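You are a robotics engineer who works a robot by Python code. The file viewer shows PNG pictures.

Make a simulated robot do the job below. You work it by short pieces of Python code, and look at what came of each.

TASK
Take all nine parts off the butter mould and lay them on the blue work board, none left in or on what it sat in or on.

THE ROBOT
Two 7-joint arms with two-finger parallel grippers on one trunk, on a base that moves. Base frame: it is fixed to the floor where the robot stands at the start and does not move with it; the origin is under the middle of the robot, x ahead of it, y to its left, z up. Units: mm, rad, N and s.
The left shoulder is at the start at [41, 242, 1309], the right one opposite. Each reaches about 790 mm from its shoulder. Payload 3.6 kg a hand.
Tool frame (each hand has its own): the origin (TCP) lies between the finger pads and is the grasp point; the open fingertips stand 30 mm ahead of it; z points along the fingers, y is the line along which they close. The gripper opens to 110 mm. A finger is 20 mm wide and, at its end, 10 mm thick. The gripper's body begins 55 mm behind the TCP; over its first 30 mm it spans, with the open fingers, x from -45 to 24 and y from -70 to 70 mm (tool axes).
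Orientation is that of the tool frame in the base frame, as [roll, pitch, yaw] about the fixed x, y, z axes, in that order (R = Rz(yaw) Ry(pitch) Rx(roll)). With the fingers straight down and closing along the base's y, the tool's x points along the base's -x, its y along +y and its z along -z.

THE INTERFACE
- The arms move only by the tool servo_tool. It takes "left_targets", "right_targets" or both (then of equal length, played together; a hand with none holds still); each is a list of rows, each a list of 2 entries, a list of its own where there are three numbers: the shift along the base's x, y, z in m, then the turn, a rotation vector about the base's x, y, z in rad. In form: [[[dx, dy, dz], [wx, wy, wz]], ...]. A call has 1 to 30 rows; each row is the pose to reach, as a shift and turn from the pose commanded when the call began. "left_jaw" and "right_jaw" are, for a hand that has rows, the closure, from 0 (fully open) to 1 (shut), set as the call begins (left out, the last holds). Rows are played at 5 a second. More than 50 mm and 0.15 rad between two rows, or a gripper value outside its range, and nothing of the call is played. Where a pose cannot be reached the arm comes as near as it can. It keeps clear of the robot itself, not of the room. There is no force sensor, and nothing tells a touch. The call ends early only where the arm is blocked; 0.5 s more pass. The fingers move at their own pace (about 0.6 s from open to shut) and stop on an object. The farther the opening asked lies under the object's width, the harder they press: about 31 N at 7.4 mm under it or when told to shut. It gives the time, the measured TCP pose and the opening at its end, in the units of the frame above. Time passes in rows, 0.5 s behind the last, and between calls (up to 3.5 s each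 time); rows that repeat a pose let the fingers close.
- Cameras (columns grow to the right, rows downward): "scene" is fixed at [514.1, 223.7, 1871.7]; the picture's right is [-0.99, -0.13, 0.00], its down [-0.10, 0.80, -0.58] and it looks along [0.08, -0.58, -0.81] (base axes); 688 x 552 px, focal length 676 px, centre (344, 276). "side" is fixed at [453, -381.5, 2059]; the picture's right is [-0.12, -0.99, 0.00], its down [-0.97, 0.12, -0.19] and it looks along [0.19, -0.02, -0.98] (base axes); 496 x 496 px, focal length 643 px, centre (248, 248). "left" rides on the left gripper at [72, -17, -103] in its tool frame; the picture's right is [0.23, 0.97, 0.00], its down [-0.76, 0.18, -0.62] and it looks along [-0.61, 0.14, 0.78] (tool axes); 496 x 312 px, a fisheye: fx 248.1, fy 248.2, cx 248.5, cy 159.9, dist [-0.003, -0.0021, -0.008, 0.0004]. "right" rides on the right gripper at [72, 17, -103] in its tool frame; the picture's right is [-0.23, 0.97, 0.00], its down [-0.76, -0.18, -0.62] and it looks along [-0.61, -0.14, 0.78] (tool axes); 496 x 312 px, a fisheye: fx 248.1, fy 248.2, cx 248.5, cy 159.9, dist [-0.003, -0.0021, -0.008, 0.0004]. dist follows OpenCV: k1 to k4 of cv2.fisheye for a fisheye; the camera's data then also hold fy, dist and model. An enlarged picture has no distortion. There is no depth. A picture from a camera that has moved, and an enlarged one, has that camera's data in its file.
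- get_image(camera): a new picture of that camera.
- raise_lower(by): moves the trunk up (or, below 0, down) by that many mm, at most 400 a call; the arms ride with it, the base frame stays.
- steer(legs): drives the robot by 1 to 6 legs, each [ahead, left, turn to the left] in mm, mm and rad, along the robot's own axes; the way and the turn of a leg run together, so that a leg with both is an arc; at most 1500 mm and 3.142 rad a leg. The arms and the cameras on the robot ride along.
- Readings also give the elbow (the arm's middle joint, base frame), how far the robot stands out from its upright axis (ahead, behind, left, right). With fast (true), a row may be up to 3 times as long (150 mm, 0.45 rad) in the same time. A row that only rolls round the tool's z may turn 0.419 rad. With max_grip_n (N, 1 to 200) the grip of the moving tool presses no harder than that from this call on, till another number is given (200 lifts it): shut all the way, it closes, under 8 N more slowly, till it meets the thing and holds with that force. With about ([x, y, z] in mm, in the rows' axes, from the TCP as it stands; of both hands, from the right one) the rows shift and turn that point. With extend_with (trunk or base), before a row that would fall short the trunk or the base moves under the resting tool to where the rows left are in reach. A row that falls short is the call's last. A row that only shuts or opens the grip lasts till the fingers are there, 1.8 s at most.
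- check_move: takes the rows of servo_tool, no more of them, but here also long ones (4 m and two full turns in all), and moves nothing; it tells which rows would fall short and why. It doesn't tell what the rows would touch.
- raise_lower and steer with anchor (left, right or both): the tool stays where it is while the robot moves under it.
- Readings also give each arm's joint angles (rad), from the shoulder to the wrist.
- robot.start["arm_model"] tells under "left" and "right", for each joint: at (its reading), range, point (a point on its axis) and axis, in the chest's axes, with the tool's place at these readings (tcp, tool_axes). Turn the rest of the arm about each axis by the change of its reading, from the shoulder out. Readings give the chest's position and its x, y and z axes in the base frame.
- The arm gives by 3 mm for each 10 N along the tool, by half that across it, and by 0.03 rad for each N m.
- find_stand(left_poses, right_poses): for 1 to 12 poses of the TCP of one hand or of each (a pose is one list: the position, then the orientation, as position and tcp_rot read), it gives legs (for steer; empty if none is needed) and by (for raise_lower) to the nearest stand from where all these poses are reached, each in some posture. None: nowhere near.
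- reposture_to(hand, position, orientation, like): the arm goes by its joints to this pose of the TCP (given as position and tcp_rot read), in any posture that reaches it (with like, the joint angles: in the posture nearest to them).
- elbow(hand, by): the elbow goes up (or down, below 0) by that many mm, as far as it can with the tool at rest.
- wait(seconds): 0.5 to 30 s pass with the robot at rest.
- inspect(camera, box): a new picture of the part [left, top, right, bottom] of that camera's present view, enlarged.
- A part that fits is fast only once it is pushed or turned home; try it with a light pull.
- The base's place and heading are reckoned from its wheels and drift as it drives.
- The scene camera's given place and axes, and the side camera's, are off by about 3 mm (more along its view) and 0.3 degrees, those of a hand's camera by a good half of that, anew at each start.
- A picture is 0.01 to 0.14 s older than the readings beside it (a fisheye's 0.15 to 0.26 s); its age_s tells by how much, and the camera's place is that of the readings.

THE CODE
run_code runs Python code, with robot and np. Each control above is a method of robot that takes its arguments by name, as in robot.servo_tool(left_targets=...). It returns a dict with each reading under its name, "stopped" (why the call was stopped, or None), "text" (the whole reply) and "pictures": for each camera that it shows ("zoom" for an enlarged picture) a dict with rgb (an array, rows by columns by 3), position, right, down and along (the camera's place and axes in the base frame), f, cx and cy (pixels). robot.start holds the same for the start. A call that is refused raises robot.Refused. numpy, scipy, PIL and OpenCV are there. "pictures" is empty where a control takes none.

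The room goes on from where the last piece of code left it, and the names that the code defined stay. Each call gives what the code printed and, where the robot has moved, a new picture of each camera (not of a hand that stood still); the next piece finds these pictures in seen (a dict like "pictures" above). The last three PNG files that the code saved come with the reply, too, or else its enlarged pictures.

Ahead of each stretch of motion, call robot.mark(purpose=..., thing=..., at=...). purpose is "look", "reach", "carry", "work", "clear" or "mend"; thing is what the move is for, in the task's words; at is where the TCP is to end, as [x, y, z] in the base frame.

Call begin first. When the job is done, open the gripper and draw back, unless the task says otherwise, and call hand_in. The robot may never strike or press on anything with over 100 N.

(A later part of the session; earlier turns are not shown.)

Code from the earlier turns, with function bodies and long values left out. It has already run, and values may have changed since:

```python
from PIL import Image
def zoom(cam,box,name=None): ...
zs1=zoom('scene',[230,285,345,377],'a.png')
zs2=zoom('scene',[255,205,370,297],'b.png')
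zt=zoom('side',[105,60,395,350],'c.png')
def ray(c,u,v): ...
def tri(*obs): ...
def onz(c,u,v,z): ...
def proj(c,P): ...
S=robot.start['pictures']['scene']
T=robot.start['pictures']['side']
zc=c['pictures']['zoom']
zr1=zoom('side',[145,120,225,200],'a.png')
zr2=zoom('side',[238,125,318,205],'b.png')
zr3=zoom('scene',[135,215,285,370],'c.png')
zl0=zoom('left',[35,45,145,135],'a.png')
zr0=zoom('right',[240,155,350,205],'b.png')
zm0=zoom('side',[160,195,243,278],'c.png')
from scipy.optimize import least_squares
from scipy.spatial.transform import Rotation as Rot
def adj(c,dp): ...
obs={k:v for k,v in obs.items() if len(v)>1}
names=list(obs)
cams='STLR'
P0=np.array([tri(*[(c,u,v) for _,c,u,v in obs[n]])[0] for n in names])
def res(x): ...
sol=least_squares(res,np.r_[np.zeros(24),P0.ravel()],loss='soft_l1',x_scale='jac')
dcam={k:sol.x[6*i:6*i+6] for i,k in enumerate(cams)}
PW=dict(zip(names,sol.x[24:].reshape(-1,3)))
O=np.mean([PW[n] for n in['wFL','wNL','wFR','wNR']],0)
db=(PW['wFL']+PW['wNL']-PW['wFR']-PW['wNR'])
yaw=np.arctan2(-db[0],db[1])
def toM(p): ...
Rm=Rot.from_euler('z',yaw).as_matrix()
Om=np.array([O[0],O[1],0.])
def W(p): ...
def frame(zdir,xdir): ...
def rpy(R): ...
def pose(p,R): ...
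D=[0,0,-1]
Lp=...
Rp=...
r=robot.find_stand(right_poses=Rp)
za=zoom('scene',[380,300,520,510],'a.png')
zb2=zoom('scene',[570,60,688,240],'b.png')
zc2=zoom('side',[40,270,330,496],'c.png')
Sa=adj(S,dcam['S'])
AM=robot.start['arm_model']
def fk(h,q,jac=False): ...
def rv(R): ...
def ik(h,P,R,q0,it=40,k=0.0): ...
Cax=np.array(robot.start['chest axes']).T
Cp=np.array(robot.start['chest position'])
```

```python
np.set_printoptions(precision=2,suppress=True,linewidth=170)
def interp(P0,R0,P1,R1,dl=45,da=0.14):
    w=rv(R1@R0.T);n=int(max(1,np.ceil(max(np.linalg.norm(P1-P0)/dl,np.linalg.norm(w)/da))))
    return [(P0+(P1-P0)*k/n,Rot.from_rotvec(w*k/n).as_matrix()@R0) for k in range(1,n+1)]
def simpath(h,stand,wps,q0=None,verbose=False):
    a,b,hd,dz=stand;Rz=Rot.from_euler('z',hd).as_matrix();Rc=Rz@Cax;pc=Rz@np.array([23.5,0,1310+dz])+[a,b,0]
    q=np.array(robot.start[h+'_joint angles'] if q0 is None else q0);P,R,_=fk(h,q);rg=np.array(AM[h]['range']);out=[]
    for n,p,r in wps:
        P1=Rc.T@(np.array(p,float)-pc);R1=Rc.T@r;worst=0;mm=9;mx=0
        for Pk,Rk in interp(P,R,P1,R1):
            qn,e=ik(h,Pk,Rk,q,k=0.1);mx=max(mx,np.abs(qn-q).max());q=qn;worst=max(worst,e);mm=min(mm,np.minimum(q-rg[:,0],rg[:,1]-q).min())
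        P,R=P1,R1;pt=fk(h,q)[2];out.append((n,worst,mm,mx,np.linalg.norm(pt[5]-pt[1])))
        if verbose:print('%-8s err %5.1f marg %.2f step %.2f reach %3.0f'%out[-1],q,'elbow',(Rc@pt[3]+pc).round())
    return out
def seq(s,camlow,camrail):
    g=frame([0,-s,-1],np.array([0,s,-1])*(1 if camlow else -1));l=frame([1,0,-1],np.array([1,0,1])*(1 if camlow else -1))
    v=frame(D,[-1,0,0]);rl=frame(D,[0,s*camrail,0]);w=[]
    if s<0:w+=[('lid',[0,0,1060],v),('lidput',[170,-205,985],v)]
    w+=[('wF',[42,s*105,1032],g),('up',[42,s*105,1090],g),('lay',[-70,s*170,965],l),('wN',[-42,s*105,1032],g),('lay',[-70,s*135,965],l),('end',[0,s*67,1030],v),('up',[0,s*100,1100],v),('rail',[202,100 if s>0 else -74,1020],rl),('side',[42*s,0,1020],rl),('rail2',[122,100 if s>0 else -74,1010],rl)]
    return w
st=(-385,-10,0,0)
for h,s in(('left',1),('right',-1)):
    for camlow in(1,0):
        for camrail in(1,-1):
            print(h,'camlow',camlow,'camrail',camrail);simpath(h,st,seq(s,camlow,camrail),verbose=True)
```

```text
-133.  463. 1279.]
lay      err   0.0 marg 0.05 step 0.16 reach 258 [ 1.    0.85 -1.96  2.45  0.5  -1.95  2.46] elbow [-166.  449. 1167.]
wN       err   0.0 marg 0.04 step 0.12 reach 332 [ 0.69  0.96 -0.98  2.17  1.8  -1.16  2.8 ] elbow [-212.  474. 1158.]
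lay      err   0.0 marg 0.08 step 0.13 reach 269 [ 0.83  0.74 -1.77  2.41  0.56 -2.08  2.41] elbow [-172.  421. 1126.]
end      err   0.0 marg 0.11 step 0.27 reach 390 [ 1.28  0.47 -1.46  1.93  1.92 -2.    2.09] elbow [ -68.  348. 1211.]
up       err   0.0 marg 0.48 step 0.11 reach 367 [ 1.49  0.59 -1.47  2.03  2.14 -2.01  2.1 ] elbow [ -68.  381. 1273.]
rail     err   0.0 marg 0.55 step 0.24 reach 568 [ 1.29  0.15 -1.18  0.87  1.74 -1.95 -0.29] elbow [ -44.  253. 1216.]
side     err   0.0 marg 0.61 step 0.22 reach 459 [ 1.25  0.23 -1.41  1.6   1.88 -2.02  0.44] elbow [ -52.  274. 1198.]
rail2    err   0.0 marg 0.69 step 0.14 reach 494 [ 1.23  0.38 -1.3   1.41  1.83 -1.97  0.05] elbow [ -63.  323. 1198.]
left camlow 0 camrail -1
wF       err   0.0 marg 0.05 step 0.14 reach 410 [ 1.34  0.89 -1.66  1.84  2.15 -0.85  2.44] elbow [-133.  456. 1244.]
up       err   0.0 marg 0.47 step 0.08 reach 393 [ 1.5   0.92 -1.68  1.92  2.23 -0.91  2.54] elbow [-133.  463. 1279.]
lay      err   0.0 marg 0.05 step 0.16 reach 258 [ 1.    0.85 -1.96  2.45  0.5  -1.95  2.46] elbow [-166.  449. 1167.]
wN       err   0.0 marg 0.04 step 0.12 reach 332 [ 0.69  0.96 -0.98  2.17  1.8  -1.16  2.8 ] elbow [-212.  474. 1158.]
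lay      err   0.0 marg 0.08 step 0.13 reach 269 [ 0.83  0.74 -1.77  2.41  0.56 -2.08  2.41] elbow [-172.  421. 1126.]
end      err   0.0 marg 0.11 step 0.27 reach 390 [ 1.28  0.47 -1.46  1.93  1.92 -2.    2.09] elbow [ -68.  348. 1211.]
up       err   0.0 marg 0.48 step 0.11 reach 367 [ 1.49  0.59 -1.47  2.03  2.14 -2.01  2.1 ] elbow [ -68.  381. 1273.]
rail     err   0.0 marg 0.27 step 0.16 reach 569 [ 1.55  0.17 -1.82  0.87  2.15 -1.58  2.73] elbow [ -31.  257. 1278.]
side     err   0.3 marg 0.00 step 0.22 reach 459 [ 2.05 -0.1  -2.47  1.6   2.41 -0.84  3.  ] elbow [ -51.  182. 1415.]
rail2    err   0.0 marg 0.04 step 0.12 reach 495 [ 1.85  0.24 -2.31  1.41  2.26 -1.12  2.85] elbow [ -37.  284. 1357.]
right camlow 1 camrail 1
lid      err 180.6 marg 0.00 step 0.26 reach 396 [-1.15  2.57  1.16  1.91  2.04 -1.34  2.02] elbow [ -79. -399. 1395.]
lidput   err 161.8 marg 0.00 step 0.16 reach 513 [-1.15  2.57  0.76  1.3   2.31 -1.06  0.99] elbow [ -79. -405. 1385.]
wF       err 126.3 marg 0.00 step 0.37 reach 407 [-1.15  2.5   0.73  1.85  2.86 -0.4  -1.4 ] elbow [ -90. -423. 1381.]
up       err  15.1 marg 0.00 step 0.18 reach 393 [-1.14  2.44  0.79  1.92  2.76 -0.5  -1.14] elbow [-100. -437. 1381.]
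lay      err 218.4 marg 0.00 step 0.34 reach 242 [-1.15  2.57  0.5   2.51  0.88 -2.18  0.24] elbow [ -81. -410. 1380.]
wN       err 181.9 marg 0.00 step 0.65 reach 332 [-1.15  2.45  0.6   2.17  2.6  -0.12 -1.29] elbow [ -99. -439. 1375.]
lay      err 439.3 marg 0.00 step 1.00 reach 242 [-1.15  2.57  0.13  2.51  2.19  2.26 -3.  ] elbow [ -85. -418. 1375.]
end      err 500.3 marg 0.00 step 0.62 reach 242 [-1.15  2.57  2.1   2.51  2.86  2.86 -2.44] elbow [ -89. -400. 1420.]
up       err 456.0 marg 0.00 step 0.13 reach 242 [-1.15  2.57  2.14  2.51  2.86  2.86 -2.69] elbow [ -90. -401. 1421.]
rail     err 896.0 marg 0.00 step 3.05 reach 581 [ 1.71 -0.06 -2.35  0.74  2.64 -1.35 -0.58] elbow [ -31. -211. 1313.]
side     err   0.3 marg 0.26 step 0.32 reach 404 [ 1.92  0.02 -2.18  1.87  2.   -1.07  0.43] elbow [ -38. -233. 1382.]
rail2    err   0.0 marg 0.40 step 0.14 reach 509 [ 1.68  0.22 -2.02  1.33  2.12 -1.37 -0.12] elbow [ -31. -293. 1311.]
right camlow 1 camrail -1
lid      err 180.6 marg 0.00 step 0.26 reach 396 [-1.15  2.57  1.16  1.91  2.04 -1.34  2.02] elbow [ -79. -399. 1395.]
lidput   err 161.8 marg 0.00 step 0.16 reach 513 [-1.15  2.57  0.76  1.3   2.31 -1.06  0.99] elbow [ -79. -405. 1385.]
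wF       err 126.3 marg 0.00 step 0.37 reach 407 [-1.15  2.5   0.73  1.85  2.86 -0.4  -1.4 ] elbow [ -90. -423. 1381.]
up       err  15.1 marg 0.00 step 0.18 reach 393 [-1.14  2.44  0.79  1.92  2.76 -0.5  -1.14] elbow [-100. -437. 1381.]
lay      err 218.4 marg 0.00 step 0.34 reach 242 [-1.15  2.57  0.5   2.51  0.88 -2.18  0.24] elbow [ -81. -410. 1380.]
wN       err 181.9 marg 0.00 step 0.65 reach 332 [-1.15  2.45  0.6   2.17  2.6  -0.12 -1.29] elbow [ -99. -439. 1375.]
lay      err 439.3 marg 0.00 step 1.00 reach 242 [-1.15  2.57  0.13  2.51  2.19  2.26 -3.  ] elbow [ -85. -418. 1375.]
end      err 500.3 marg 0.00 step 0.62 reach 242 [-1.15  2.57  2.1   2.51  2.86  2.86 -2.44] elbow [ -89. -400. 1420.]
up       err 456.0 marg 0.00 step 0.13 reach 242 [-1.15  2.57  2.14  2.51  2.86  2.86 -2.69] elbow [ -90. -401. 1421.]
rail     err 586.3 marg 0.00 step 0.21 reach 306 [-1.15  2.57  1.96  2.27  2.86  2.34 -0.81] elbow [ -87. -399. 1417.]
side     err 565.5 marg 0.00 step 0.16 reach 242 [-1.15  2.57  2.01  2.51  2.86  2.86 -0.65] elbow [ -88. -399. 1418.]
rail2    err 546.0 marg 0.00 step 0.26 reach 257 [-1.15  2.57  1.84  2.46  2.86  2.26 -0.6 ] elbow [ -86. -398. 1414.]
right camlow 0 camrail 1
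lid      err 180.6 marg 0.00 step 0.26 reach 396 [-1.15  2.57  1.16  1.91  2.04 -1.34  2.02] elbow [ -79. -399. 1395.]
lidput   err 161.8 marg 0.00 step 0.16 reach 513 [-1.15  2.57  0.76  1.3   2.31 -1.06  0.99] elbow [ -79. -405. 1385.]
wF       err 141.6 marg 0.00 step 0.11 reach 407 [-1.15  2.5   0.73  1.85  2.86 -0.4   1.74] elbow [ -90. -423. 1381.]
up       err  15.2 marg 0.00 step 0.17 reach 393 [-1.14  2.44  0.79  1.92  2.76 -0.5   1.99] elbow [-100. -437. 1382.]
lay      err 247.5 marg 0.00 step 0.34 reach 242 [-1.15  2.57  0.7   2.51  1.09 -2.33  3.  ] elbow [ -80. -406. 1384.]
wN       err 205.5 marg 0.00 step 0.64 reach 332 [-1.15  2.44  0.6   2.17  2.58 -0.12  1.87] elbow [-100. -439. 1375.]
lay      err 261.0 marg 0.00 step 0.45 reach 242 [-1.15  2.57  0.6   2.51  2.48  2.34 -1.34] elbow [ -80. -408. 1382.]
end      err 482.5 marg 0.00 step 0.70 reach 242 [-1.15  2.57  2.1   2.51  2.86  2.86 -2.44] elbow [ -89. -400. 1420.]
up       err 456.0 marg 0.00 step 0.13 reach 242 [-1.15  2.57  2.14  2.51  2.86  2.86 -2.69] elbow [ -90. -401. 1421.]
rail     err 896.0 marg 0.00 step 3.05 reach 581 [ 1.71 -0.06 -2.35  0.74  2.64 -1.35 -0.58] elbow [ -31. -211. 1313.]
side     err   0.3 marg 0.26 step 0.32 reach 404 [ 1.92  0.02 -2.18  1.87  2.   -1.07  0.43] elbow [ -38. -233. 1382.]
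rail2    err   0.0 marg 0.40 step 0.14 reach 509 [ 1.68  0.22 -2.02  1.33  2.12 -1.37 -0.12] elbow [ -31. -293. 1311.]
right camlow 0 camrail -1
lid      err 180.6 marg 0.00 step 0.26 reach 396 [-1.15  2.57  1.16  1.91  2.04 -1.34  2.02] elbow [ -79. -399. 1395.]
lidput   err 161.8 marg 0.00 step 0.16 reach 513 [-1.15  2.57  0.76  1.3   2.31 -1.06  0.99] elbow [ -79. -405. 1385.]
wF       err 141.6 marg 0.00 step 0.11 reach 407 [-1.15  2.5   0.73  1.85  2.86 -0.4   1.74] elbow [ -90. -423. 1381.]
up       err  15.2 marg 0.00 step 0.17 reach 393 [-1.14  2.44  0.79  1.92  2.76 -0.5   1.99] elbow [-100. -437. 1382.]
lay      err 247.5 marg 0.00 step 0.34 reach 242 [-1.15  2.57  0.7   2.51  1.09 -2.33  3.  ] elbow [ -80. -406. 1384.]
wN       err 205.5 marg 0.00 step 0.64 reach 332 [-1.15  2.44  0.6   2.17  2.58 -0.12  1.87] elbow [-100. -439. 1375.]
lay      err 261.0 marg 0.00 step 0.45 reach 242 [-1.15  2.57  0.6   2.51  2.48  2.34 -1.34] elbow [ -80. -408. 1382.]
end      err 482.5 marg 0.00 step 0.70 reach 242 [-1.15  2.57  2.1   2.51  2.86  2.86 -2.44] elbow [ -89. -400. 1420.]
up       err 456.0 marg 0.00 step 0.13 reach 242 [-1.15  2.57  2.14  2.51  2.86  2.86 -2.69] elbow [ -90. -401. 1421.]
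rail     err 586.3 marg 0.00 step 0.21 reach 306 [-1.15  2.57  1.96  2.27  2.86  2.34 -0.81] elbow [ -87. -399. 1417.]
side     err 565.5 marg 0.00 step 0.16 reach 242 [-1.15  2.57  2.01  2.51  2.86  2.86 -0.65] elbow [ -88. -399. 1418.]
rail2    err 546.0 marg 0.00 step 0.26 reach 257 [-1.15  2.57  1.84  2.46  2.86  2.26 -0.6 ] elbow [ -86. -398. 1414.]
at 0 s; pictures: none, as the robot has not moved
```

```python
print('mixer base',[toM(onz(Sa,u,v,925)).round() for u,v in[(283,55),(400,85),(437,45),(330,75)]],'scale',[toM(onz(Sa,u,v,935)).round() for u,v in[(278,165),(385,192),(402,135)]])
def seq2(s,th=55):
    t=np.radians(th);g=frame([0,-s*np.sin(t),-np.cos(t)],[0,-s,1]);l=frame([np.cos(t),0,-np.sin(t)],[-1,0,-1])
    v=frame(D,[-1,0,0]);rl=frame(D,[0,s,0]);w=[]
    if s<0:w+=[('wait',[0,-200,1200],v),('lid',[0,0,1060],v),('lidput',[170,-205,985],v)]
    w+=[('wF',[42,s*107,1028],g),('up',[42,s*107,1090],g),('lay',[-65,s*175,965],l),('wN',[-42,s*107,1028],g),('lay',[-65,s*140,965],l),('end',[0,s*67,1030],v),('up',[0,s*100,1100],v),('rail',[202,100 if s>0 else -74,1020],rl),('side',[42*s,0,1020],rl),('rail2',[122,100 if s>0 else -74,1010],rl)]
    return w
st=(-385,-10,0,0)
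def relrows(h,wps,st):
    P0=np.array(robot.start[h+'_position']);R0=Rot.from_euler('xyz',robot.start[h+'_tcp_rot']).as_matrix()
    return [[list((np.array(p)-[st[0],st[1],0]-P0)/1000),list(rv(r@R0.T))] for n,p,r in wps]
for h,s in(('left',1),('right',-1)):
    w=seq2(s)
    for ww in(w[:7],w[7:]):
        try:print(h,[x[0] for x in ww],robot.check_move(**{h+'_targets':relrows(h,ww,st)})['text'])
        except robot.Refused as e:print('ref',e)
simpath('left',st,seq2(1),verbose=True)
o=simpath('right',st,seq2(-1),q0=[1.5,0.6,-1.47,2.03,2.14,-2.0,2.1],verbose=True)
```

```text
mixer base [array([ 288., -634.,  925.]), array([   8., -616.,  925.]), array([ -34., -780.,  925.]), array([ 164., -600.,  925.])] scale [array([ 164., -297.,  935.]), array([ -53., -294.,  935.]), array([ -41., -455.,  935.])]
left ['wF', 'up', 'lay', 'wN', 'lay', 'end', 'up'] every row is in reach
left ['rail', 'side', 'rail2'] every row is in reach
right ['wait', 'lid', 'lidput', 'wF', 'up', 'lay', 'wN'] right hand would fall short: row 2, 3, 4, 5, 6, 7 (row 2: joint 1, 2 at its end (1 is at the shoulder); short by 155.0 mm and 0.0 rad; another posture of the arm reaches the last pose; with extend_with the robot looks for a place from which the rows are in reach)
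right ['lay', 'end', 'up', 'rail', 'side', 'rail2'] right hand would fall short: row 1, 2, 3, 4, 5, 6 (row 1: joint 4 at its end (1 is at the shoulder); short by 323.0 mm and 0.471 rad; another posture of the arm reaches the last pose; with extend_with the robot looks for a place from which the rows are in reach)
wF       err   0.0 marg 0.05 step 0.13 reach 422 [ 1.04  0.91 -1.34  1.79  2.26 -0.91  2.25] elbow [-161.  461. 1195.]
up       err   0.0 marg 0.56 step 0.08 reach 401 [ 1.19  0.96 -1.37  1.88  2.3  -0.95  2.39] elbow [-156.  471. 1229.]
lay      err   0.0 marg 0.06 step 0.14 reach 259 [ 1.01  0.9  -1.81  2.45  0.73 -1.83  2.29] elbow [-170.  459. 1178.]
wN       err   0.0 marg 0.07 step 0.12 reach 347 [ 0.84  1.06 -1.25  2.11  2.   -0.8   2.41] elbow [-211.  491. 1191.]
lay      err   0.0 marg 0.10 step 0.10 reach 269 [ 0.95  0.76 -1.74  2.42  0.82 -1.99  2.36] elbow [-154.  427. 1152.]
end      err   0.0 marg 0.14 step 0.26 reach 390 [ 1.34  0.48 -1.53  1.93  1.91 -1.91  2.06] elbow [ -63.  349. 1228.]
up       err   0.0 marg 0.48 step 0.11 reach 367 [ 1.54  0.59 -1.53  2.03  2.13 -1.94  2.07] elbow [ -67.  381. 1286.]
rail     err   0.0 marg 0.55 step 0.24 reach 568 [ 1.31  0.16 -1.24  0.87  1.77 -1.91 -0.29] elbow [ -42.  255. 1221.]
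side     err   0.0 marg 0.62 step 0.22 reach 459 [ 1.28  0.23 -1.45  1.6   1.88 -1.98  0.43] elbow [ -49.  275. 1205.]
rail2    err   0.0 marg 0.70 step 0.14 reach 494 [ 1.25  0.39 -1.34  1.41  1.84 -1.94  0.04] elbow [ -61.  324. 1204.]
wait     err   0.0 marg 0.39 step 0.12 reach 355 [ 1.84  0.83 -1.54  2.08  2.47 -2.04  1.94] elbow [-116. -463. 1357.]
lid      err   0.0 marg 0.44 step 0.11 reach 429 [ 1.5   0.21 -1.62  1.76  2.02 -1.84  2.14] elbow [ -33. -287. 1268.]
lidput   err   0.0 marg 0.69 step 0.15 reach 531 [ 1.29  0.47 -1.41  1.18  1.83 -1.75  1.24] elbow [ -66. -367. 1216.]
wF       err   0.0 marg 0.63 step 0.16 reach 421 [ 0.96  0.85 -1.23  1.79  2.15 -0.96  2.36] elbow [-159. -468. 1175.]
up       err   0.0 marg 0.52 step 0.09 reach 400 [ 1.13  0.9  -1.29  1.89  2.21 -0.97  2.48] elbow [-149. -479. 1213.]
lay      err   0.0 marg 0.08 step 0.13 reach 264 [ 1.    0.82 -1.79  2.43  0.78 -1.92  2.34] elbow [-158. -461. 1166.]
wN       err   0.0 marg 0.08 step 0.11 reach 346 [ 0.75  0.99 -1.14  2.11  1.9  -0.87  2.52] elbow [-209. -497. 1168.]
lay      err   0.0 marg 0.13 step 0.10 reach 276 [ 0.94  0.69 -1.73  2.39  0.86 -2.06  2.4 ] elbow [-145. -427. 1141.]
end      err   0.0 marg 0.17 step 0.25 reach 399 [ 1.32  0.41 -1.5   1.89  1.92 -1.96  2.1 ] elbow [ -59. -350. 1219.]
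up       err   0.0 marg 0.52 step 0.11 reach 375 [ 1.52  0.53 -1.51  2.    2.14 -1.98  2.11] elbow [ -59. -383. 1280.]
rail     err   0.0 marg 0.42 step 0.26 reach 581 [ 1.33  0.02 -1.22  0.74  1.73 -1.9  -0.3 ] elbow [ -41. -231. 1225.]
side     err   0.0 marg 0.53 step 0.32 reach 404 [ 1.27  0.21 -1.53  1.87  1.89 -2.01  0.73] elbow [ -51. -289. 1200.]
rail2    err   0.0 marg 0.65 step 0.14 reach 509 [ 1.26  0.26 -1.35  1.33  1.83 -1.94  0.08] elbow [ -52. -306. 1204.]
at 0 s; pictures: scene, side
```

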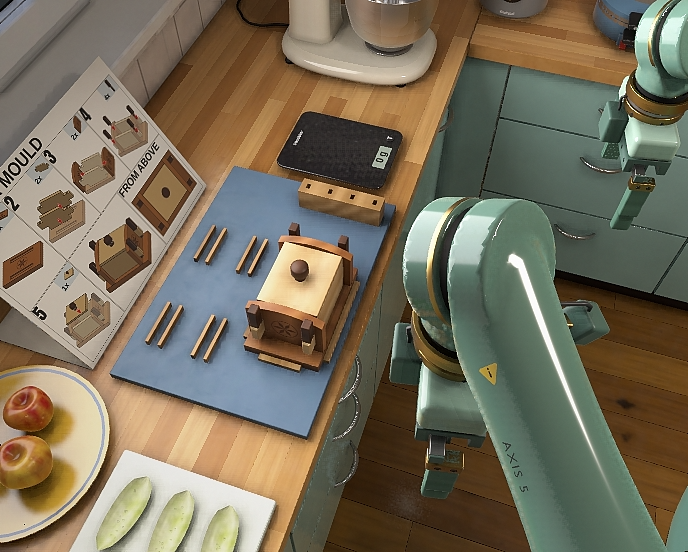

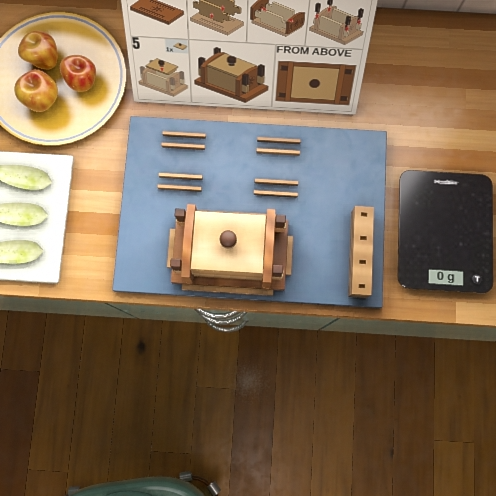

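```python
def cur(h,r):
    return np.array(r[h+'_position'],float),Rot.from_euler('xyz',r[h+'_tcp_rot']).as_matrix()
from PIL import ImageDraw
def draw(z,segs,name=None,col=(255,0,0),im=None,pts=()):
    im=im or Image.fromarray(z['rgb']);d=ImageDraw.Draw(im)
    for p,q in segs:
        if min((np.array(p)-z['position'])@z['along'],(np.array(q)-z['position'])@z['along'])<5:continue
        pp=[tuple(proj(z,np.array(p)+(np.array(q)-np.array(p))*t)) for t in np.linspace(0,1,8 if z.get('model') else 2)];d.line(pp,fill=col,width=1)
    for p in pts:
        u,v=proj(z,p);d.ellipse([u-2,v-2,u+2,v+2],outline=col)
    if name:im.save(name)
    return im
def boxe(lo,hi):
    c=[np.array([[lo,hi][i][0],[lo,hi][j][1],[lo,hi][k][2]],float) for i in(0,1) for j in(0,1) for k in(0,1)]
    return [(c[i],c[j]) for i in range(8) for j in range(i) if bin(i^j).count('1')==1]
def fingers(P,R,op):
    s=boxe([-10,op/2,0],[10,op/2+10,30])+boxe([-10,-op/2-10,0],[10,-op/2,30])
    return [(P+R@p,P+R@q) for p,q in s]
fz={}
ims=[]
for h,bs in(('left',[[105,70,185,150],[300,110,380,190]]),('right',[[115,110,195,190],[315,75,395,155]])):
    for i,bx in enumerate(bs):
        z=zoom(h,bx);fz[h,i]=z;P,R=cur(h,robot.start);ims.append(draw(z,fingers(P,R,110)));print(z['rgb'].shape,z['f'])
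Image.fromarray(np.hstack([np.array(i) for i in ims[:2]])).save('a.png');Image.fromarray(np.hstack([np.array(i) for i in ims[2:]])).save('b.png')
P,R=cur('right',robot.start);draw(adj(zb2,dcam['S']),fingers(P,R,110),'c.png');
```

```text
(496, 496, 3) 1153.6
(496, 496, 3) 1287.1
(496, 496, 3) 1278.2
(496, 496, 3) 1150.7
at 0 s; pictures: a.png, b.png, c.png
```

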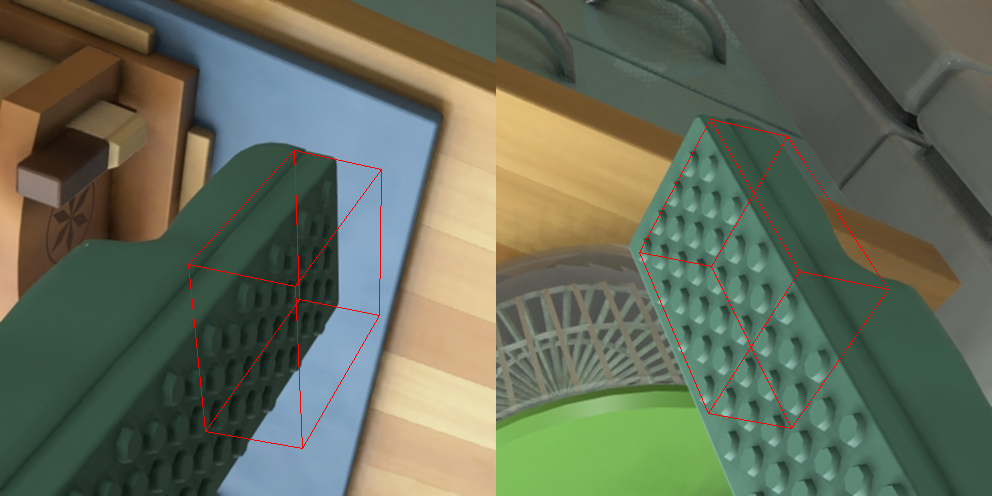

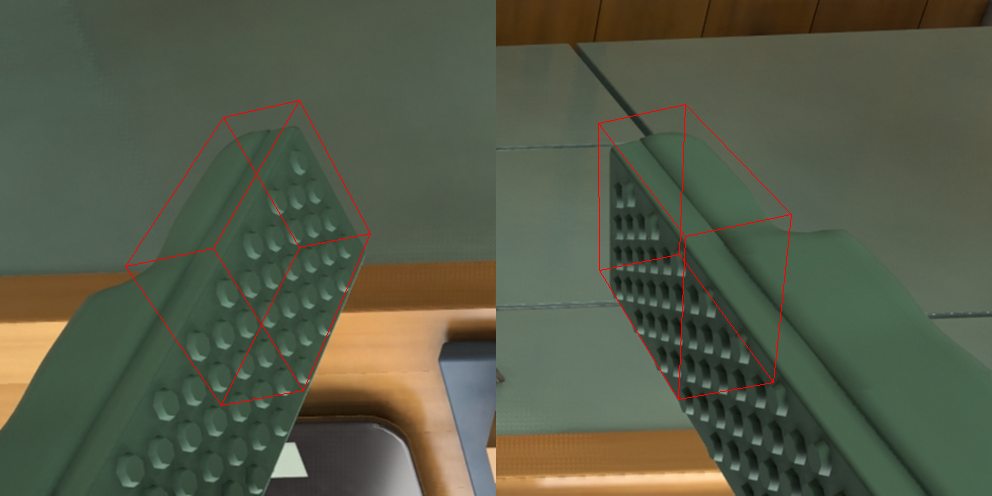

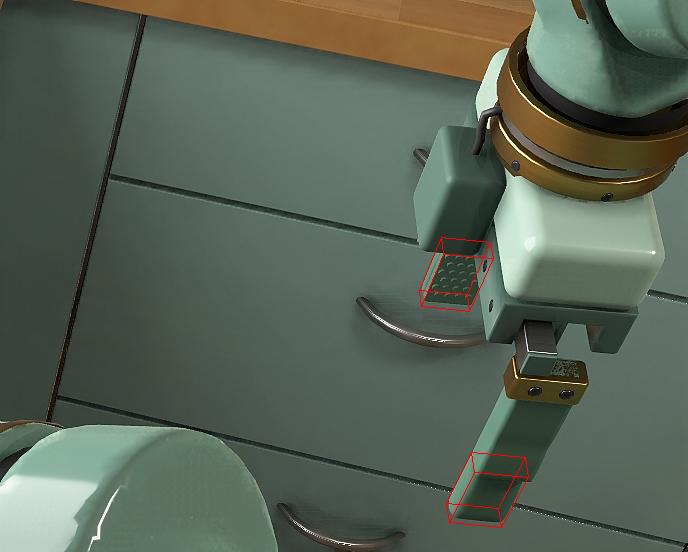

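```python
def hadj(z,h,P,R,d=None):
    d=HC[h] if d is None else d
    c=dict(z);Rr=R@Rot.from_rotvec(d[3:]).as_matrix()@R.T
    c['position']=np.array(z['position'])+R@d[:3]
    for k in('right','down','along'):c[k]=Rr@np.array(z[k])
    return c
padobs=[('left',0,1,-1,336,159),('left',0,-1,-1,338,302),('left',1,1,1,203,116),('left',1,-1,1,133,246),
        ('right',0,1,-1,296,126),('right',0,-1,-1,366,249),('right',1,1,1,115,150),('right',1,-1,1,115,293)]
def padres(dl,dr,g):
    r=[]
    for h,i,sx,sy,u,v in padobs:
        P,R=cur(h,robot.start);c=hadj(fz[h,i],h,P,R,dl if h=='left' else dr)
        r+=list((proj(c,P+R@[sx*(10+g[0]),sy*(55+g[1]),30+g[2]])-[u,v])/2.5)
    for d in(dl,dr):r+=list(d[:3]/1.8)+list(d[3:]/0.003)
    return r+list(g/np.array([.5,.7,.5]))
s2=least_squares(lambda x:padres(x[:6],x[6:12],x[12:]),np.zeros(15),x_scale='jac');HC={'left':s2.x[:6],'right':s2.x[6:12]}
print(s2.x[:3],s2.x[3:6]*1000,s2.x[6:9],s2.x[9:12]*1000,s2.x[12:],s2.fun[:16])
st=(-385,0,0,0)
V=frame(D,[-1,0,0])
q0=np.array(robot.start['right_joint angles'])
for tgt in([385,0,1130],[385,-60,1160]):
    q1,e=ik('right',Cax.T@(np.array(tgt)-Cp),Cax.T@V,[1.6,.3,-1.6,1.8,2.1,-1.9,2.1]);print(q1,e)
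    for t in np.linspace(0,1,9):
        P,R,pt=fk('right',q0+(q1-q0)*t);print((Cax@P+Cp+[-385,0,0]).round(),(Cax@R)[:,2],(Cax@pt[3]+Cp+[-385,0,0]).round())
```

```text
[-1.28  3.39  1.52] [-1.18 -0.32 -0.72] [2.26 0.16 1.23] [ 2.16  0.96 -3.44] [-0.35  1.03 -0.21] [ 0.24 -0.37  0.25  0.48 -0.24 -0.08  0.05  0.06  0.58 -0.03 -0.4   1.3  -0.05 -0.19 -0.2  -1.32]
[ 1.68  0.24 -1.58  1.79  2.22 -1.89  2.16] 2.0383115716165773e-05
[-129. -399. 1276.] [ 0. -0. -1.] [-404. -435. 1547.]
[-116. -412. 1244.] [ 0.06  0.2  -0.98] [-409. -498. 1476.]
[ -92. -400. 1203.] [ 0.06  0.37 -0.93] [-385. -539. 1398.]
[ -59. -360. 1166.] [ 0.02  0.49 -0.87] [-334. -554. 1327.]
[ -26. -296. 1140.] [-0.07  0.54 -0.84] [-264. -542. 1276.]
[  -1. -219. 1128.] [-0.16  0.51 -0.85] [-186. -505. 1251.]
[  10. -137. 1126.] [-0.21  0.39 -0.9 ] [-114. -447. 1255.]
[   8.  -62. 1128.] [-0.16  0.21 -0.96] [ -61. -372. 1281.]
[  -0.   -0. 1130.] [ 0.  0. -1.] [ -35. -287. 1322.]
[ 1.74  0.43 -1.57  1.93  2.31 -1.93  2.12] 0.00012600851716250053
[-129. -399. 1276.] [ 0. -0. -1.] [-404. -435. 1547.]
[-122. -410. 1248.] [ 0.05  0.19 -0.98] [-414. -494. 1480.]
[-103. -399. 1213.] [ 0.06  0.35 -0.93] [-395. -534. 1408.]
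[ -75. -364. 1181.] [ 0.02  0.47 -0.88] [-351. -552. 1342.]
[ -45. -310. 1160.] [-0.05  0.52 -0.85] [-287. -549. 1294.]
[ -21. -245. 1151.] [-0.13  0.49 -0.86] [-214. -523. 1271.]
[  -6. -176. 1151.] [-0.17  0.38 -0.91] [-143. -478. 1274.]
[  -0. -113. 1155.] [-0.14  0.21 -0.97] [ -85. -417. 1300.]
[  -0.  -60. 1160.] [ 0.  0. -1.] [ -51. -345. 1343.]
at 0 s; pictures: none, as the robot has not moved
```

```python
tg=W([-385,0,0]);x0,y0,h0=robot.start['robot x, y, heading'];w=yaw-h0
d=Rot.from_euler('z',-h0).apply([tg[0]-x0,tg[1]-y0,0])[:2]
Vm=np.array([[np.sin(w),-(1-np.cos(w))],[1-np.cos(w),np.sin(w)]])/w
leg=list(np.linalg.solve(Vm,d))+[w];print(tg,leg)
robot.mark(purpose='reach',thing='butter mould',at=list(map(float,W([0,0,1060]))))
last=robot.steer(legs=[[float(x) for x in leg]]);print(last['text'])
```

```text
[ 283.66 -299.48    0.  ] [np.float64(313.8531053723299), np.float64(-272.3120012928518), np.float64(-0.19334996437912275)]
time_s: 4.6
left_position: [744.4, -413.1, 1366.1]
left_tcp_rot: [-3.14, 0.001, 2.947]
left_opening: 110.2
left_joint angles: [2.089, -0.023, -1.443, 0.981, 2.861, -2.461, 2.047]
left_elbow: [643.9, -163.6, 1450.6]
right_position: [463.9, -744.4, 1275.5]
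right_tcp_rot: [3.14, -0.001, 2.944]
right_opening: 110.0
right_joint angles: [0.419, 2.498, -0.316, 2.26, 2.794, -1.435, 0.616]
right_elbow: [187.0, -727.1, 1548.1]
trunk travel left (down, up): [-424.0, 339.0]
robot x, y, heading: [289.1, -299.9, -0.196]
stands out: [525.0, 325.0, 296.0, 508.0]
chest position: [311.5, -307.4, 1310.4]
chest axes: [[0.9789, -0.1952, -0.0598], [0.1955, 0.9807, 0.0], [0.0586, -0.0117, 0.9982]]
at 5 s; pictures: scene, right, left, side
```

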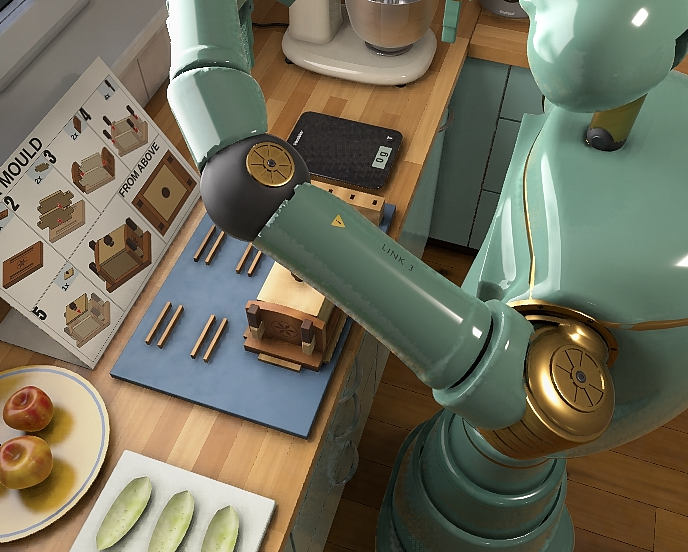

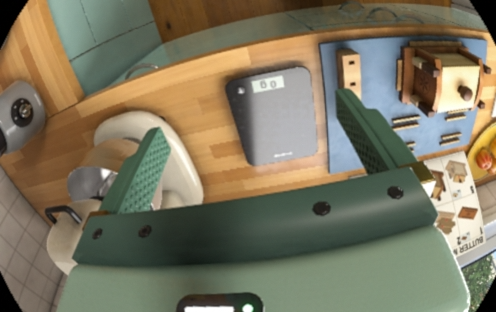

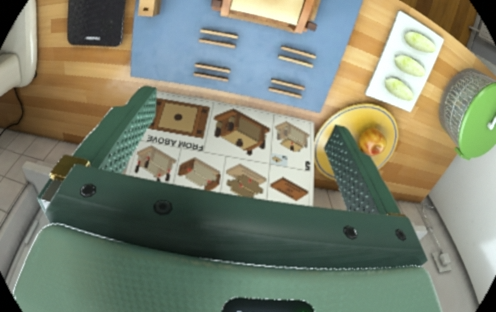

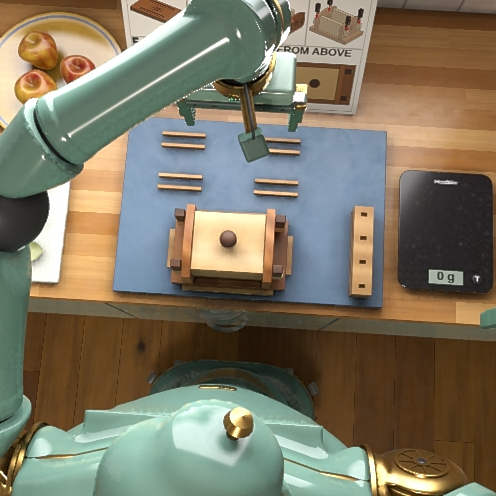

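```python
ZB=930.
railc={'LF':(201.8,100),'LN':(122.2,100),'RF':(201.9,-74.2),'RN':(122.5,-74.2)}
def m_rails():
    s=[]
    for a,b in railc.values():
        for sg in(1,-1):s+=boxe([a+sg*11-3,b-40,ZB],[a+sg*11+3,b+40,ZB+12])
    return s
def m_board():return boxe([-81.4,-272,ZB-10],[245.5,204,ZB])+boxe([-62,-99.5,ZB],[62,99.5,948])
def m_wedge(sa,sb):return boxe([sa*41.7-8,sb*83-9,992],[sa*41.7+8,sb*83+9,1037])
def m_end(sb):return boxe([-61.6,sb*67-7,948],[61.6,sb*67+7,1017.6])
def m_lid():return boxe([-48.3,-59,1018],[48.3,59,1024])
def m_all():return m_rails()+m_board()+m_lid()+m_end(1)+m_end(-1)+sum([m_wedge(i,j) for i in(1,-1) for j in(1,-1)],[])
MP=np.array([O[0],O[1],0,yaw])   # mould frame in the robot's reckoned frame
def RM(mp=None):return Rot.from_euler('z',(MP if mp is None else mp)[3]).as_matrix()
def W(p,mp=None):
    mp=MP if mp is None else mp
    return RM(mp)@np.array(p,float)+mp[:3]
def M(p):return RM().T@(np.array(p,float)-MP[:3])
def Ws(segs):return [(W(p),W(q)) for p,q in segs]
def hz(h,box):
    z=zoom(h,box);P,R=cur(h,last);return dict(z=z,h=h,P=P,R=R)
def hc(o,d=None):return hadj(o['z'],o['h'],o['P'],o['R'],d)
o1=hz('left',[185,0,325,110]);o2=hz('right',[385,30,495,160])
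draw(hc(o1),Ws(m_all())).resize((992,int(2*o1['z']['rgb'].shape[0])),Image.LANCZOS).save('a.png')
draw(hc(o2),Ws(m_all())).resize((992,int(2*o2['z']['rgb'].shape[0])),Image.LANCZOS).save('b.png');print(o1['z']['rgb'].shape,o2['z']['rgb'].shape)
```

```text
(496, 496, 3) (496, 496, 3)
at 5 s; pictures: a.png, b.png
```

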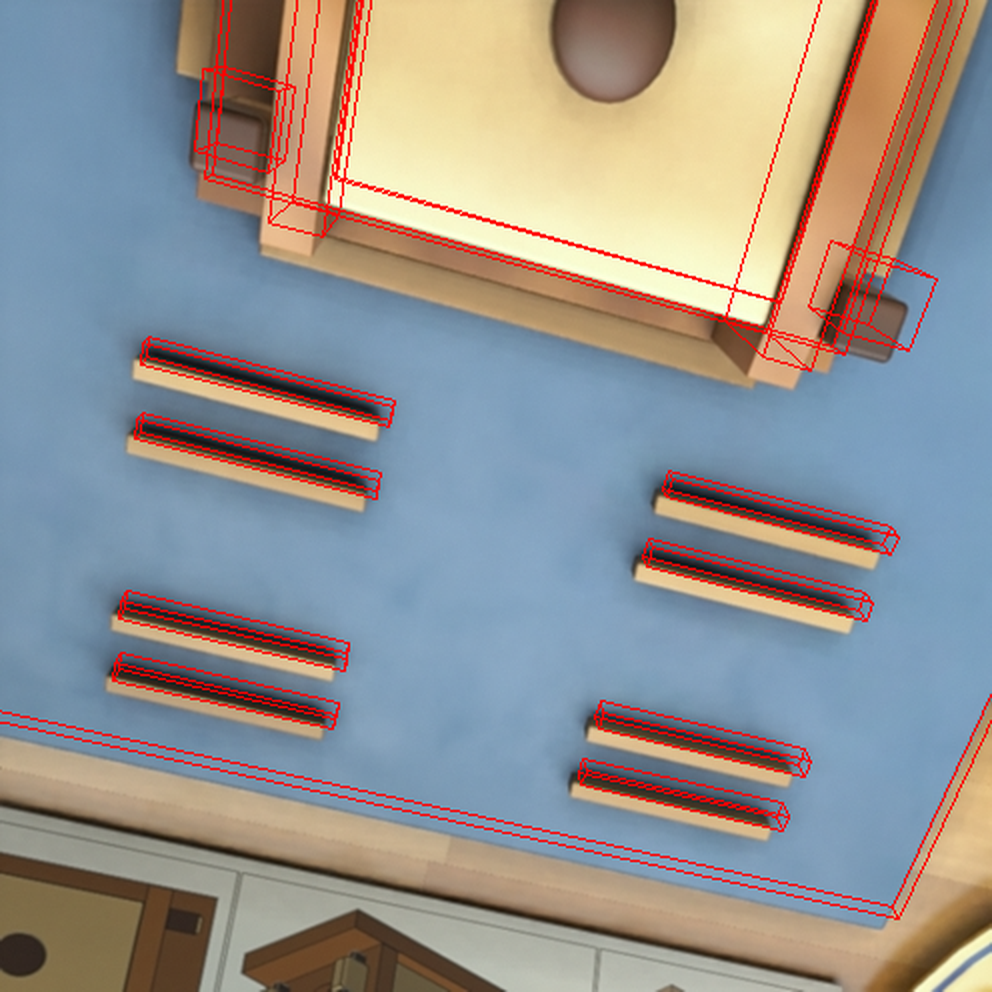

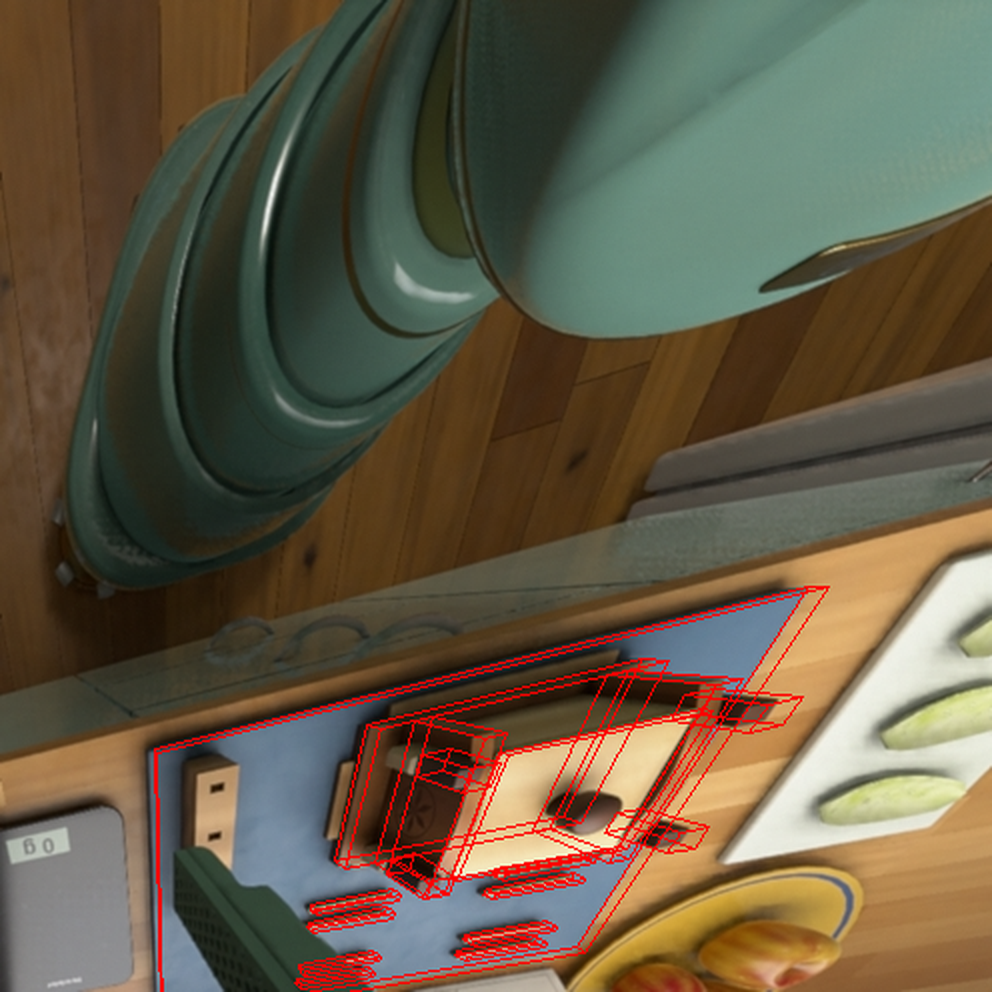

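```python
OBS=[]
def addobs(o,lst,sc=1,sig=1.0):
    for p,(u,v) in lst:OBS.append((o,np.array(p,float),np.array([u,v])/sc,sig))
addobs(o1,[((114.5,-114.2,942),(132,376)),((114.5,-34.2,942),(376,440)),((215.9,-114.2,942),(106,690)),((215.9,-34.2,942),(321,740)),
((114.2,60,942),(653,512)),((114.2,140,942),(876,570)),((215.8,60,942),(570,796)),((215.8,140,942),(768,840)),
((48.3,-59,1024),(327,206)),((48.3,59,1024),(765,326)),((61.6,-74,1017.6),(260,243)),((61.6,-60,1017.6),(312,255)),((61.6,60,1017.6),(750,377)),((61.6,74,1017.6),(794,389)),((245.5,204,930),(884,929))],2)
o3=hz('right',[400,35,490,118]);Image.fromarray(o3['z']['rgb']).resize((992,992),Image.LANCZOS).save('b.png')
addobs(o2,[((-81.4,-272,930),(147,750)),((-81.4,204,930),(803,594))],2)
EOBS=[]
def fit(verbose=True):
    global MP,HC
    def rs(x):
        mp=x[:4];d={'left':x[4:10],'right':x[10:16]};r=padres(d['left'],d['right'],x[16:19]);cc={}
        for o,p,uv,sig in OBS:
            if id(o) not in cc:cc[id(o)]=hc(o,d[o['h']])
            r+=list((proj(cc[id(o)],W(p,mp))-uv)/sig)
        r+=[mp[2]/4]
        return np.array(r)
    s=least_squares(rs,np.r_[MP,HC['left'],HC['right'],s2.x[12:]],x_scale='jac',loss='soft_l1',f_scale=2)
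    MP=s.x[:4];HC={'left':s.x[4:10],'right':s.x[10:16]}
    if verbose:print('MP',MP[:3],'%.4f'%MP[3],'L',HC['left'][:3],HC['left'][3:]*1e3,'R',HC['right'][:3],HC['right'][3:]*1e3,s.x[16:],'rms',np.sqrt(np.mean(s.fun[31:]**2)))
    return s
s=fit();print(s.fun[31:])
draw(hc(o1),Ws(m_all())).resize((992,992),Image.LANCZOS).save('a.png');draw(hc(o3),Ws(m_all())).resize((992,992),Image.LANCZOS).save('c.png')
```

```text
MP [ 665.2  -375.62   -2.61] -0.1981 L [-1.26  3.26  0.78] [-1.29  2.37 -0.87] R [ 3.18 -0.61  0.64] [-4.01 -3.08 -3.2 ] [-0.32  1.33 -0.15] rms 1.0724294834451549
[ 0.79  0.69  1.64  0.78 -0.12 -0.48  1.44 -0.39  0.57  0.17 -0.11  0.12 -0.42 -0.31  0.09  0.58 -1.46 -3.34 -0.43 -0.86 -0.12 -0.54  0.42  0.84 -2.03  0.02  0.02  0.7
 -0.36 -0.13  2.65  1.89  0.71  0.85 -0.65]
at 5 s; pictures: b.png, a.png, c.png
```

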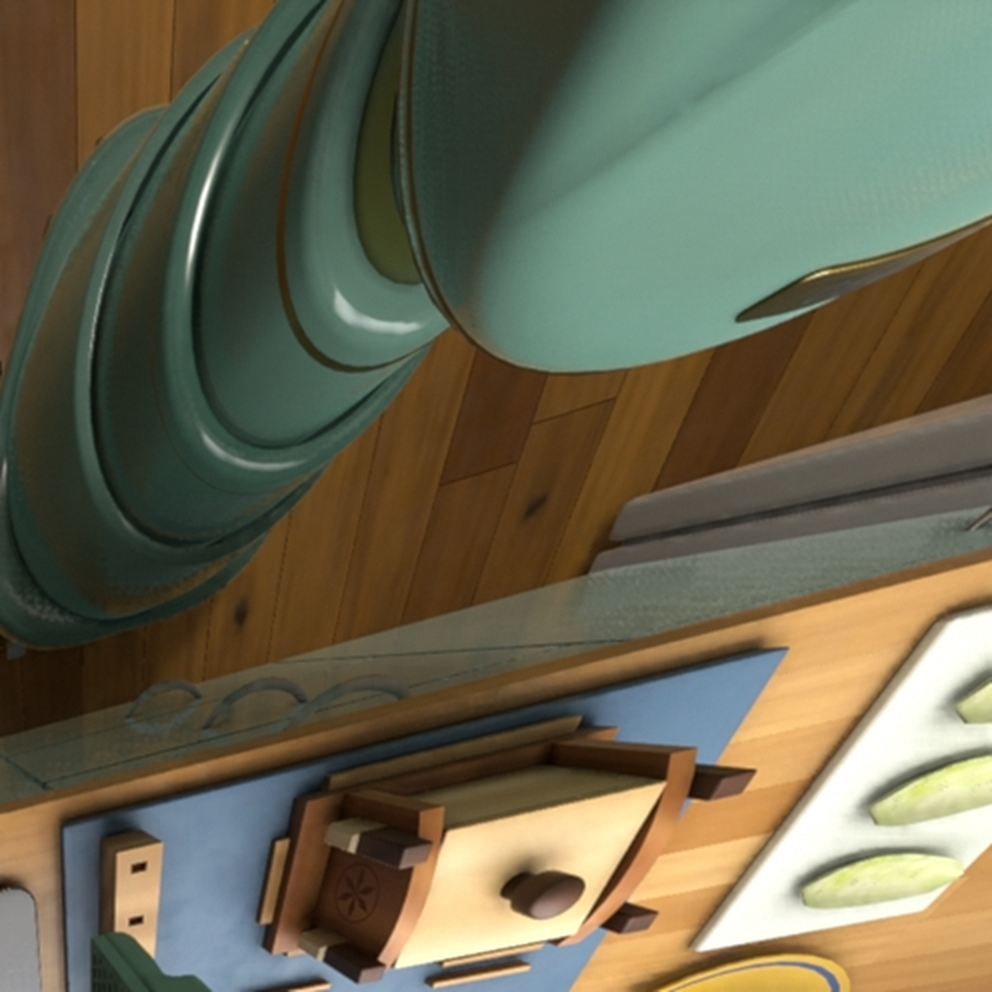

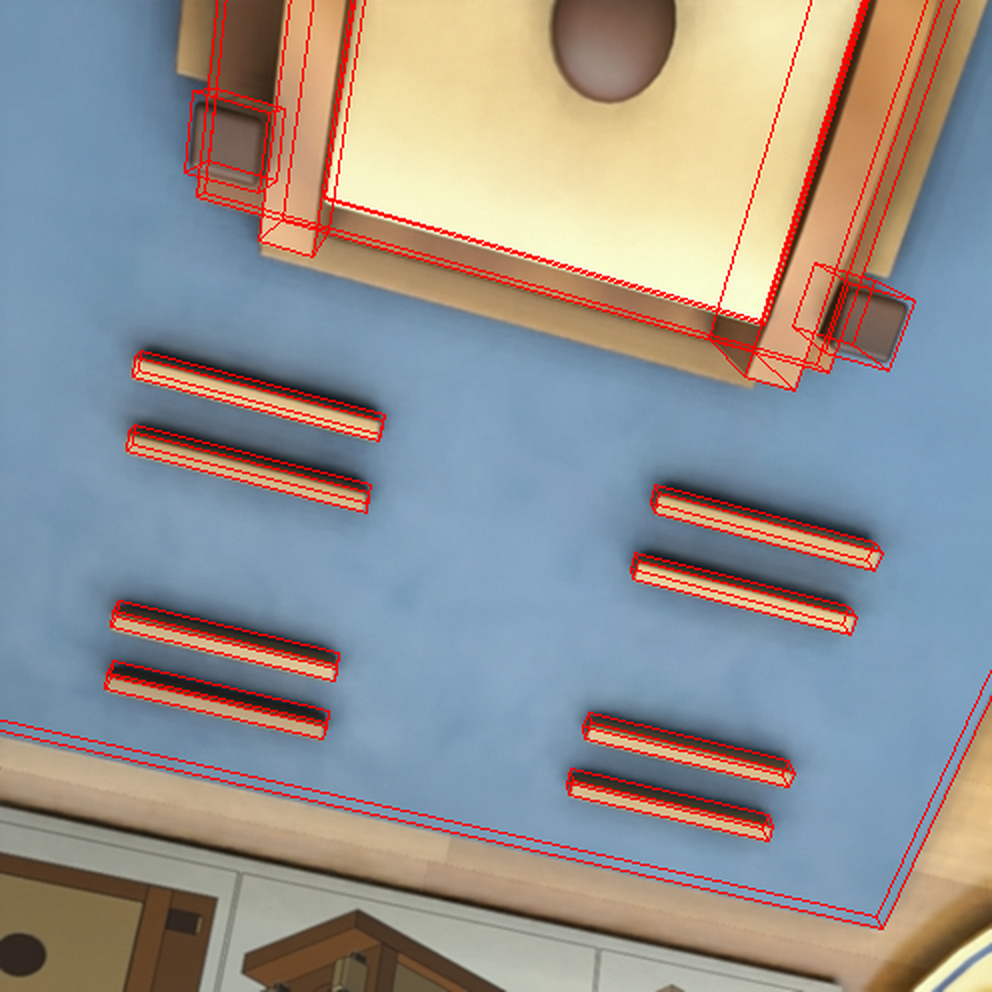

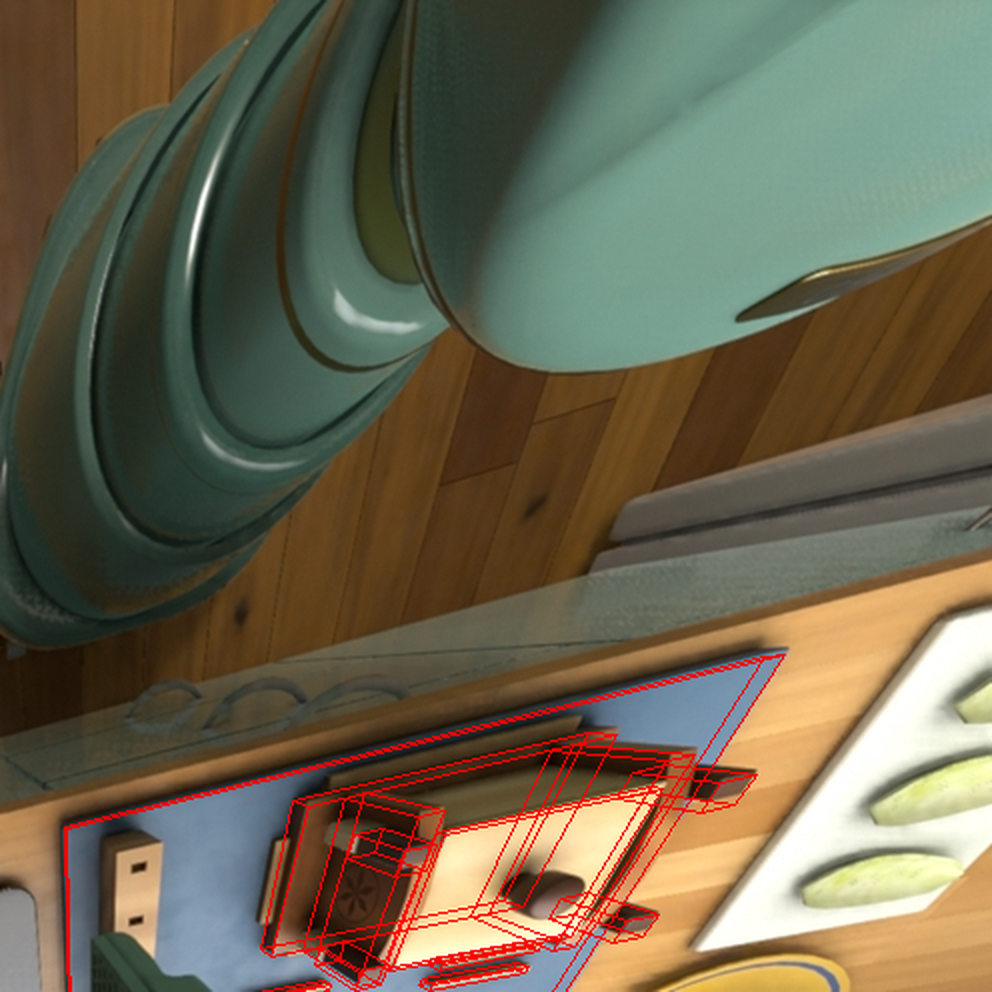

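```python
def curM(h):
    P,R=cur(h,last);return M(P),RM().T@R
def plan(h,wps,sm=0.3):
    # wps: (pos,R,speed mm/s[,rad/s]) or ('hold',seconds), mould frame; returns poses at 5 Hz
    P,R=curM(h);dt=0.02;ps=[P];rs=[R]
    for wp in wps:
        if isinstance(wp[0],str):
            n=int(round(wp[1]/dt));ps+=[P]*n;rs+=[R]*n;continue
        p=np.array(wp[0],float);r=R if wp[1] is None else wp[1];w=rv(r@R.T);wm=wp[3] if len(wp)>3 else 0.7
        n=int(max(1,np.ceil(max(np.linalg.norm(p-P)/wp[2],np.linalg.norm(w)/wm)/dt)))
        for k in range(1,n+1):ps.append(P+(p-P)*k/n);rs.append(Rot.from_rotvec(w*k/n).as_matrix()@R)
        P,R=p,r
    m=int(sm/dt);ps=np.array([ps[0]]*m+ps+[ps[-1]]*(m+12));rs=np.array([rs[0]]*m+rs+[rs[-1]]*(m+12));N=len(ps)-2*m-12
    n=int(np.ceil((N+m-1)/10));out=[]
    for k in range(1,n+1):
        i=int(round(k*(N+m-1)/n));sl=slice(i,i+m+1);U,_,Vt=np.linalg.svd(rs[sl].mean(0));out.append((ps[sl].mean(0),U@Vt))
    return out
def rows(h,poses):
    P,R=cur(h,last)
    return [[[float(x) for x in (W(p)-P)/1000],[float(x) for x in rv(RM()@r@R.T)]] for p,r in poses]
def show():
    for h in('left','right'):
        p,r=curM(h);print(h,p.round(1),'z',r[:,2].round(3),'y',r[:,1].round(3),'open',last[h+'_opening'],'q',np.array(last[h+'_joint angles']))
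    print('t',last['time_s'],'stopped',last['stopped'],'chest',M(last['chest position']).round(1))
def jaw(mm):return float(np.clip(1-mm/110,0,1))
def go(left=None,right=None,lo=None,ro=None,check=False,**kw):
    global last
    n=max(len(x) for x in(left,right) if x);a={}
    for h,x,o in(('left',left,lo),('right',right,ro)):
        if x:
            a[h+'_targets']=rows(h,x+[x[-1]]*(n-len(x)))
            if o is not None and not check:a[h+'_jaw']=jaw(o)
    if check:print(n,'rows:',robot.check_move(**a)['text'].split('\n')[0]);return
    last=robot.servo_tool(**a,**kw);print(n,'rows');show()
    if last['stopped']:print(last['text'])
def mark(purpose,thing,p):robot.mark(purpose=purpose,thing=thing,at=[float(x) for x in W(p)])
TH=np.radians(55)
def Gw(s):return frame([0,-s*np.sin(TH),-np.cos(TH)],[0,-s,1])
Lw=frame([np.cos(TH),0,-np.sin(TH)],[-1,0,-1])
def wedge_tcp(sa,s,bc=77.5,zc=1020):
    g=Gw(s);return np.array([sa*41.7,s*bc,zc])-g@[10,0,30]
pre=wedge_tcp(1,1)-Gw(1)[:,2]*60;print(wedge_tcp(1,1),pre)
pl=plan('left',[([60,110,1230],Rot.from_rotvec(rv(Gw(1)@curM('left')[1].T)*.55).as_matrix()@curM('left')[1],200),(pre,Gw(1),160)])
go(left=pl,check=True)
```

```text
[  41.7   107.81 1029.02] [  41.7   156.96 1063.43]
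15 rows: every row is in reach
at 5 s; pictures: scene, side
```

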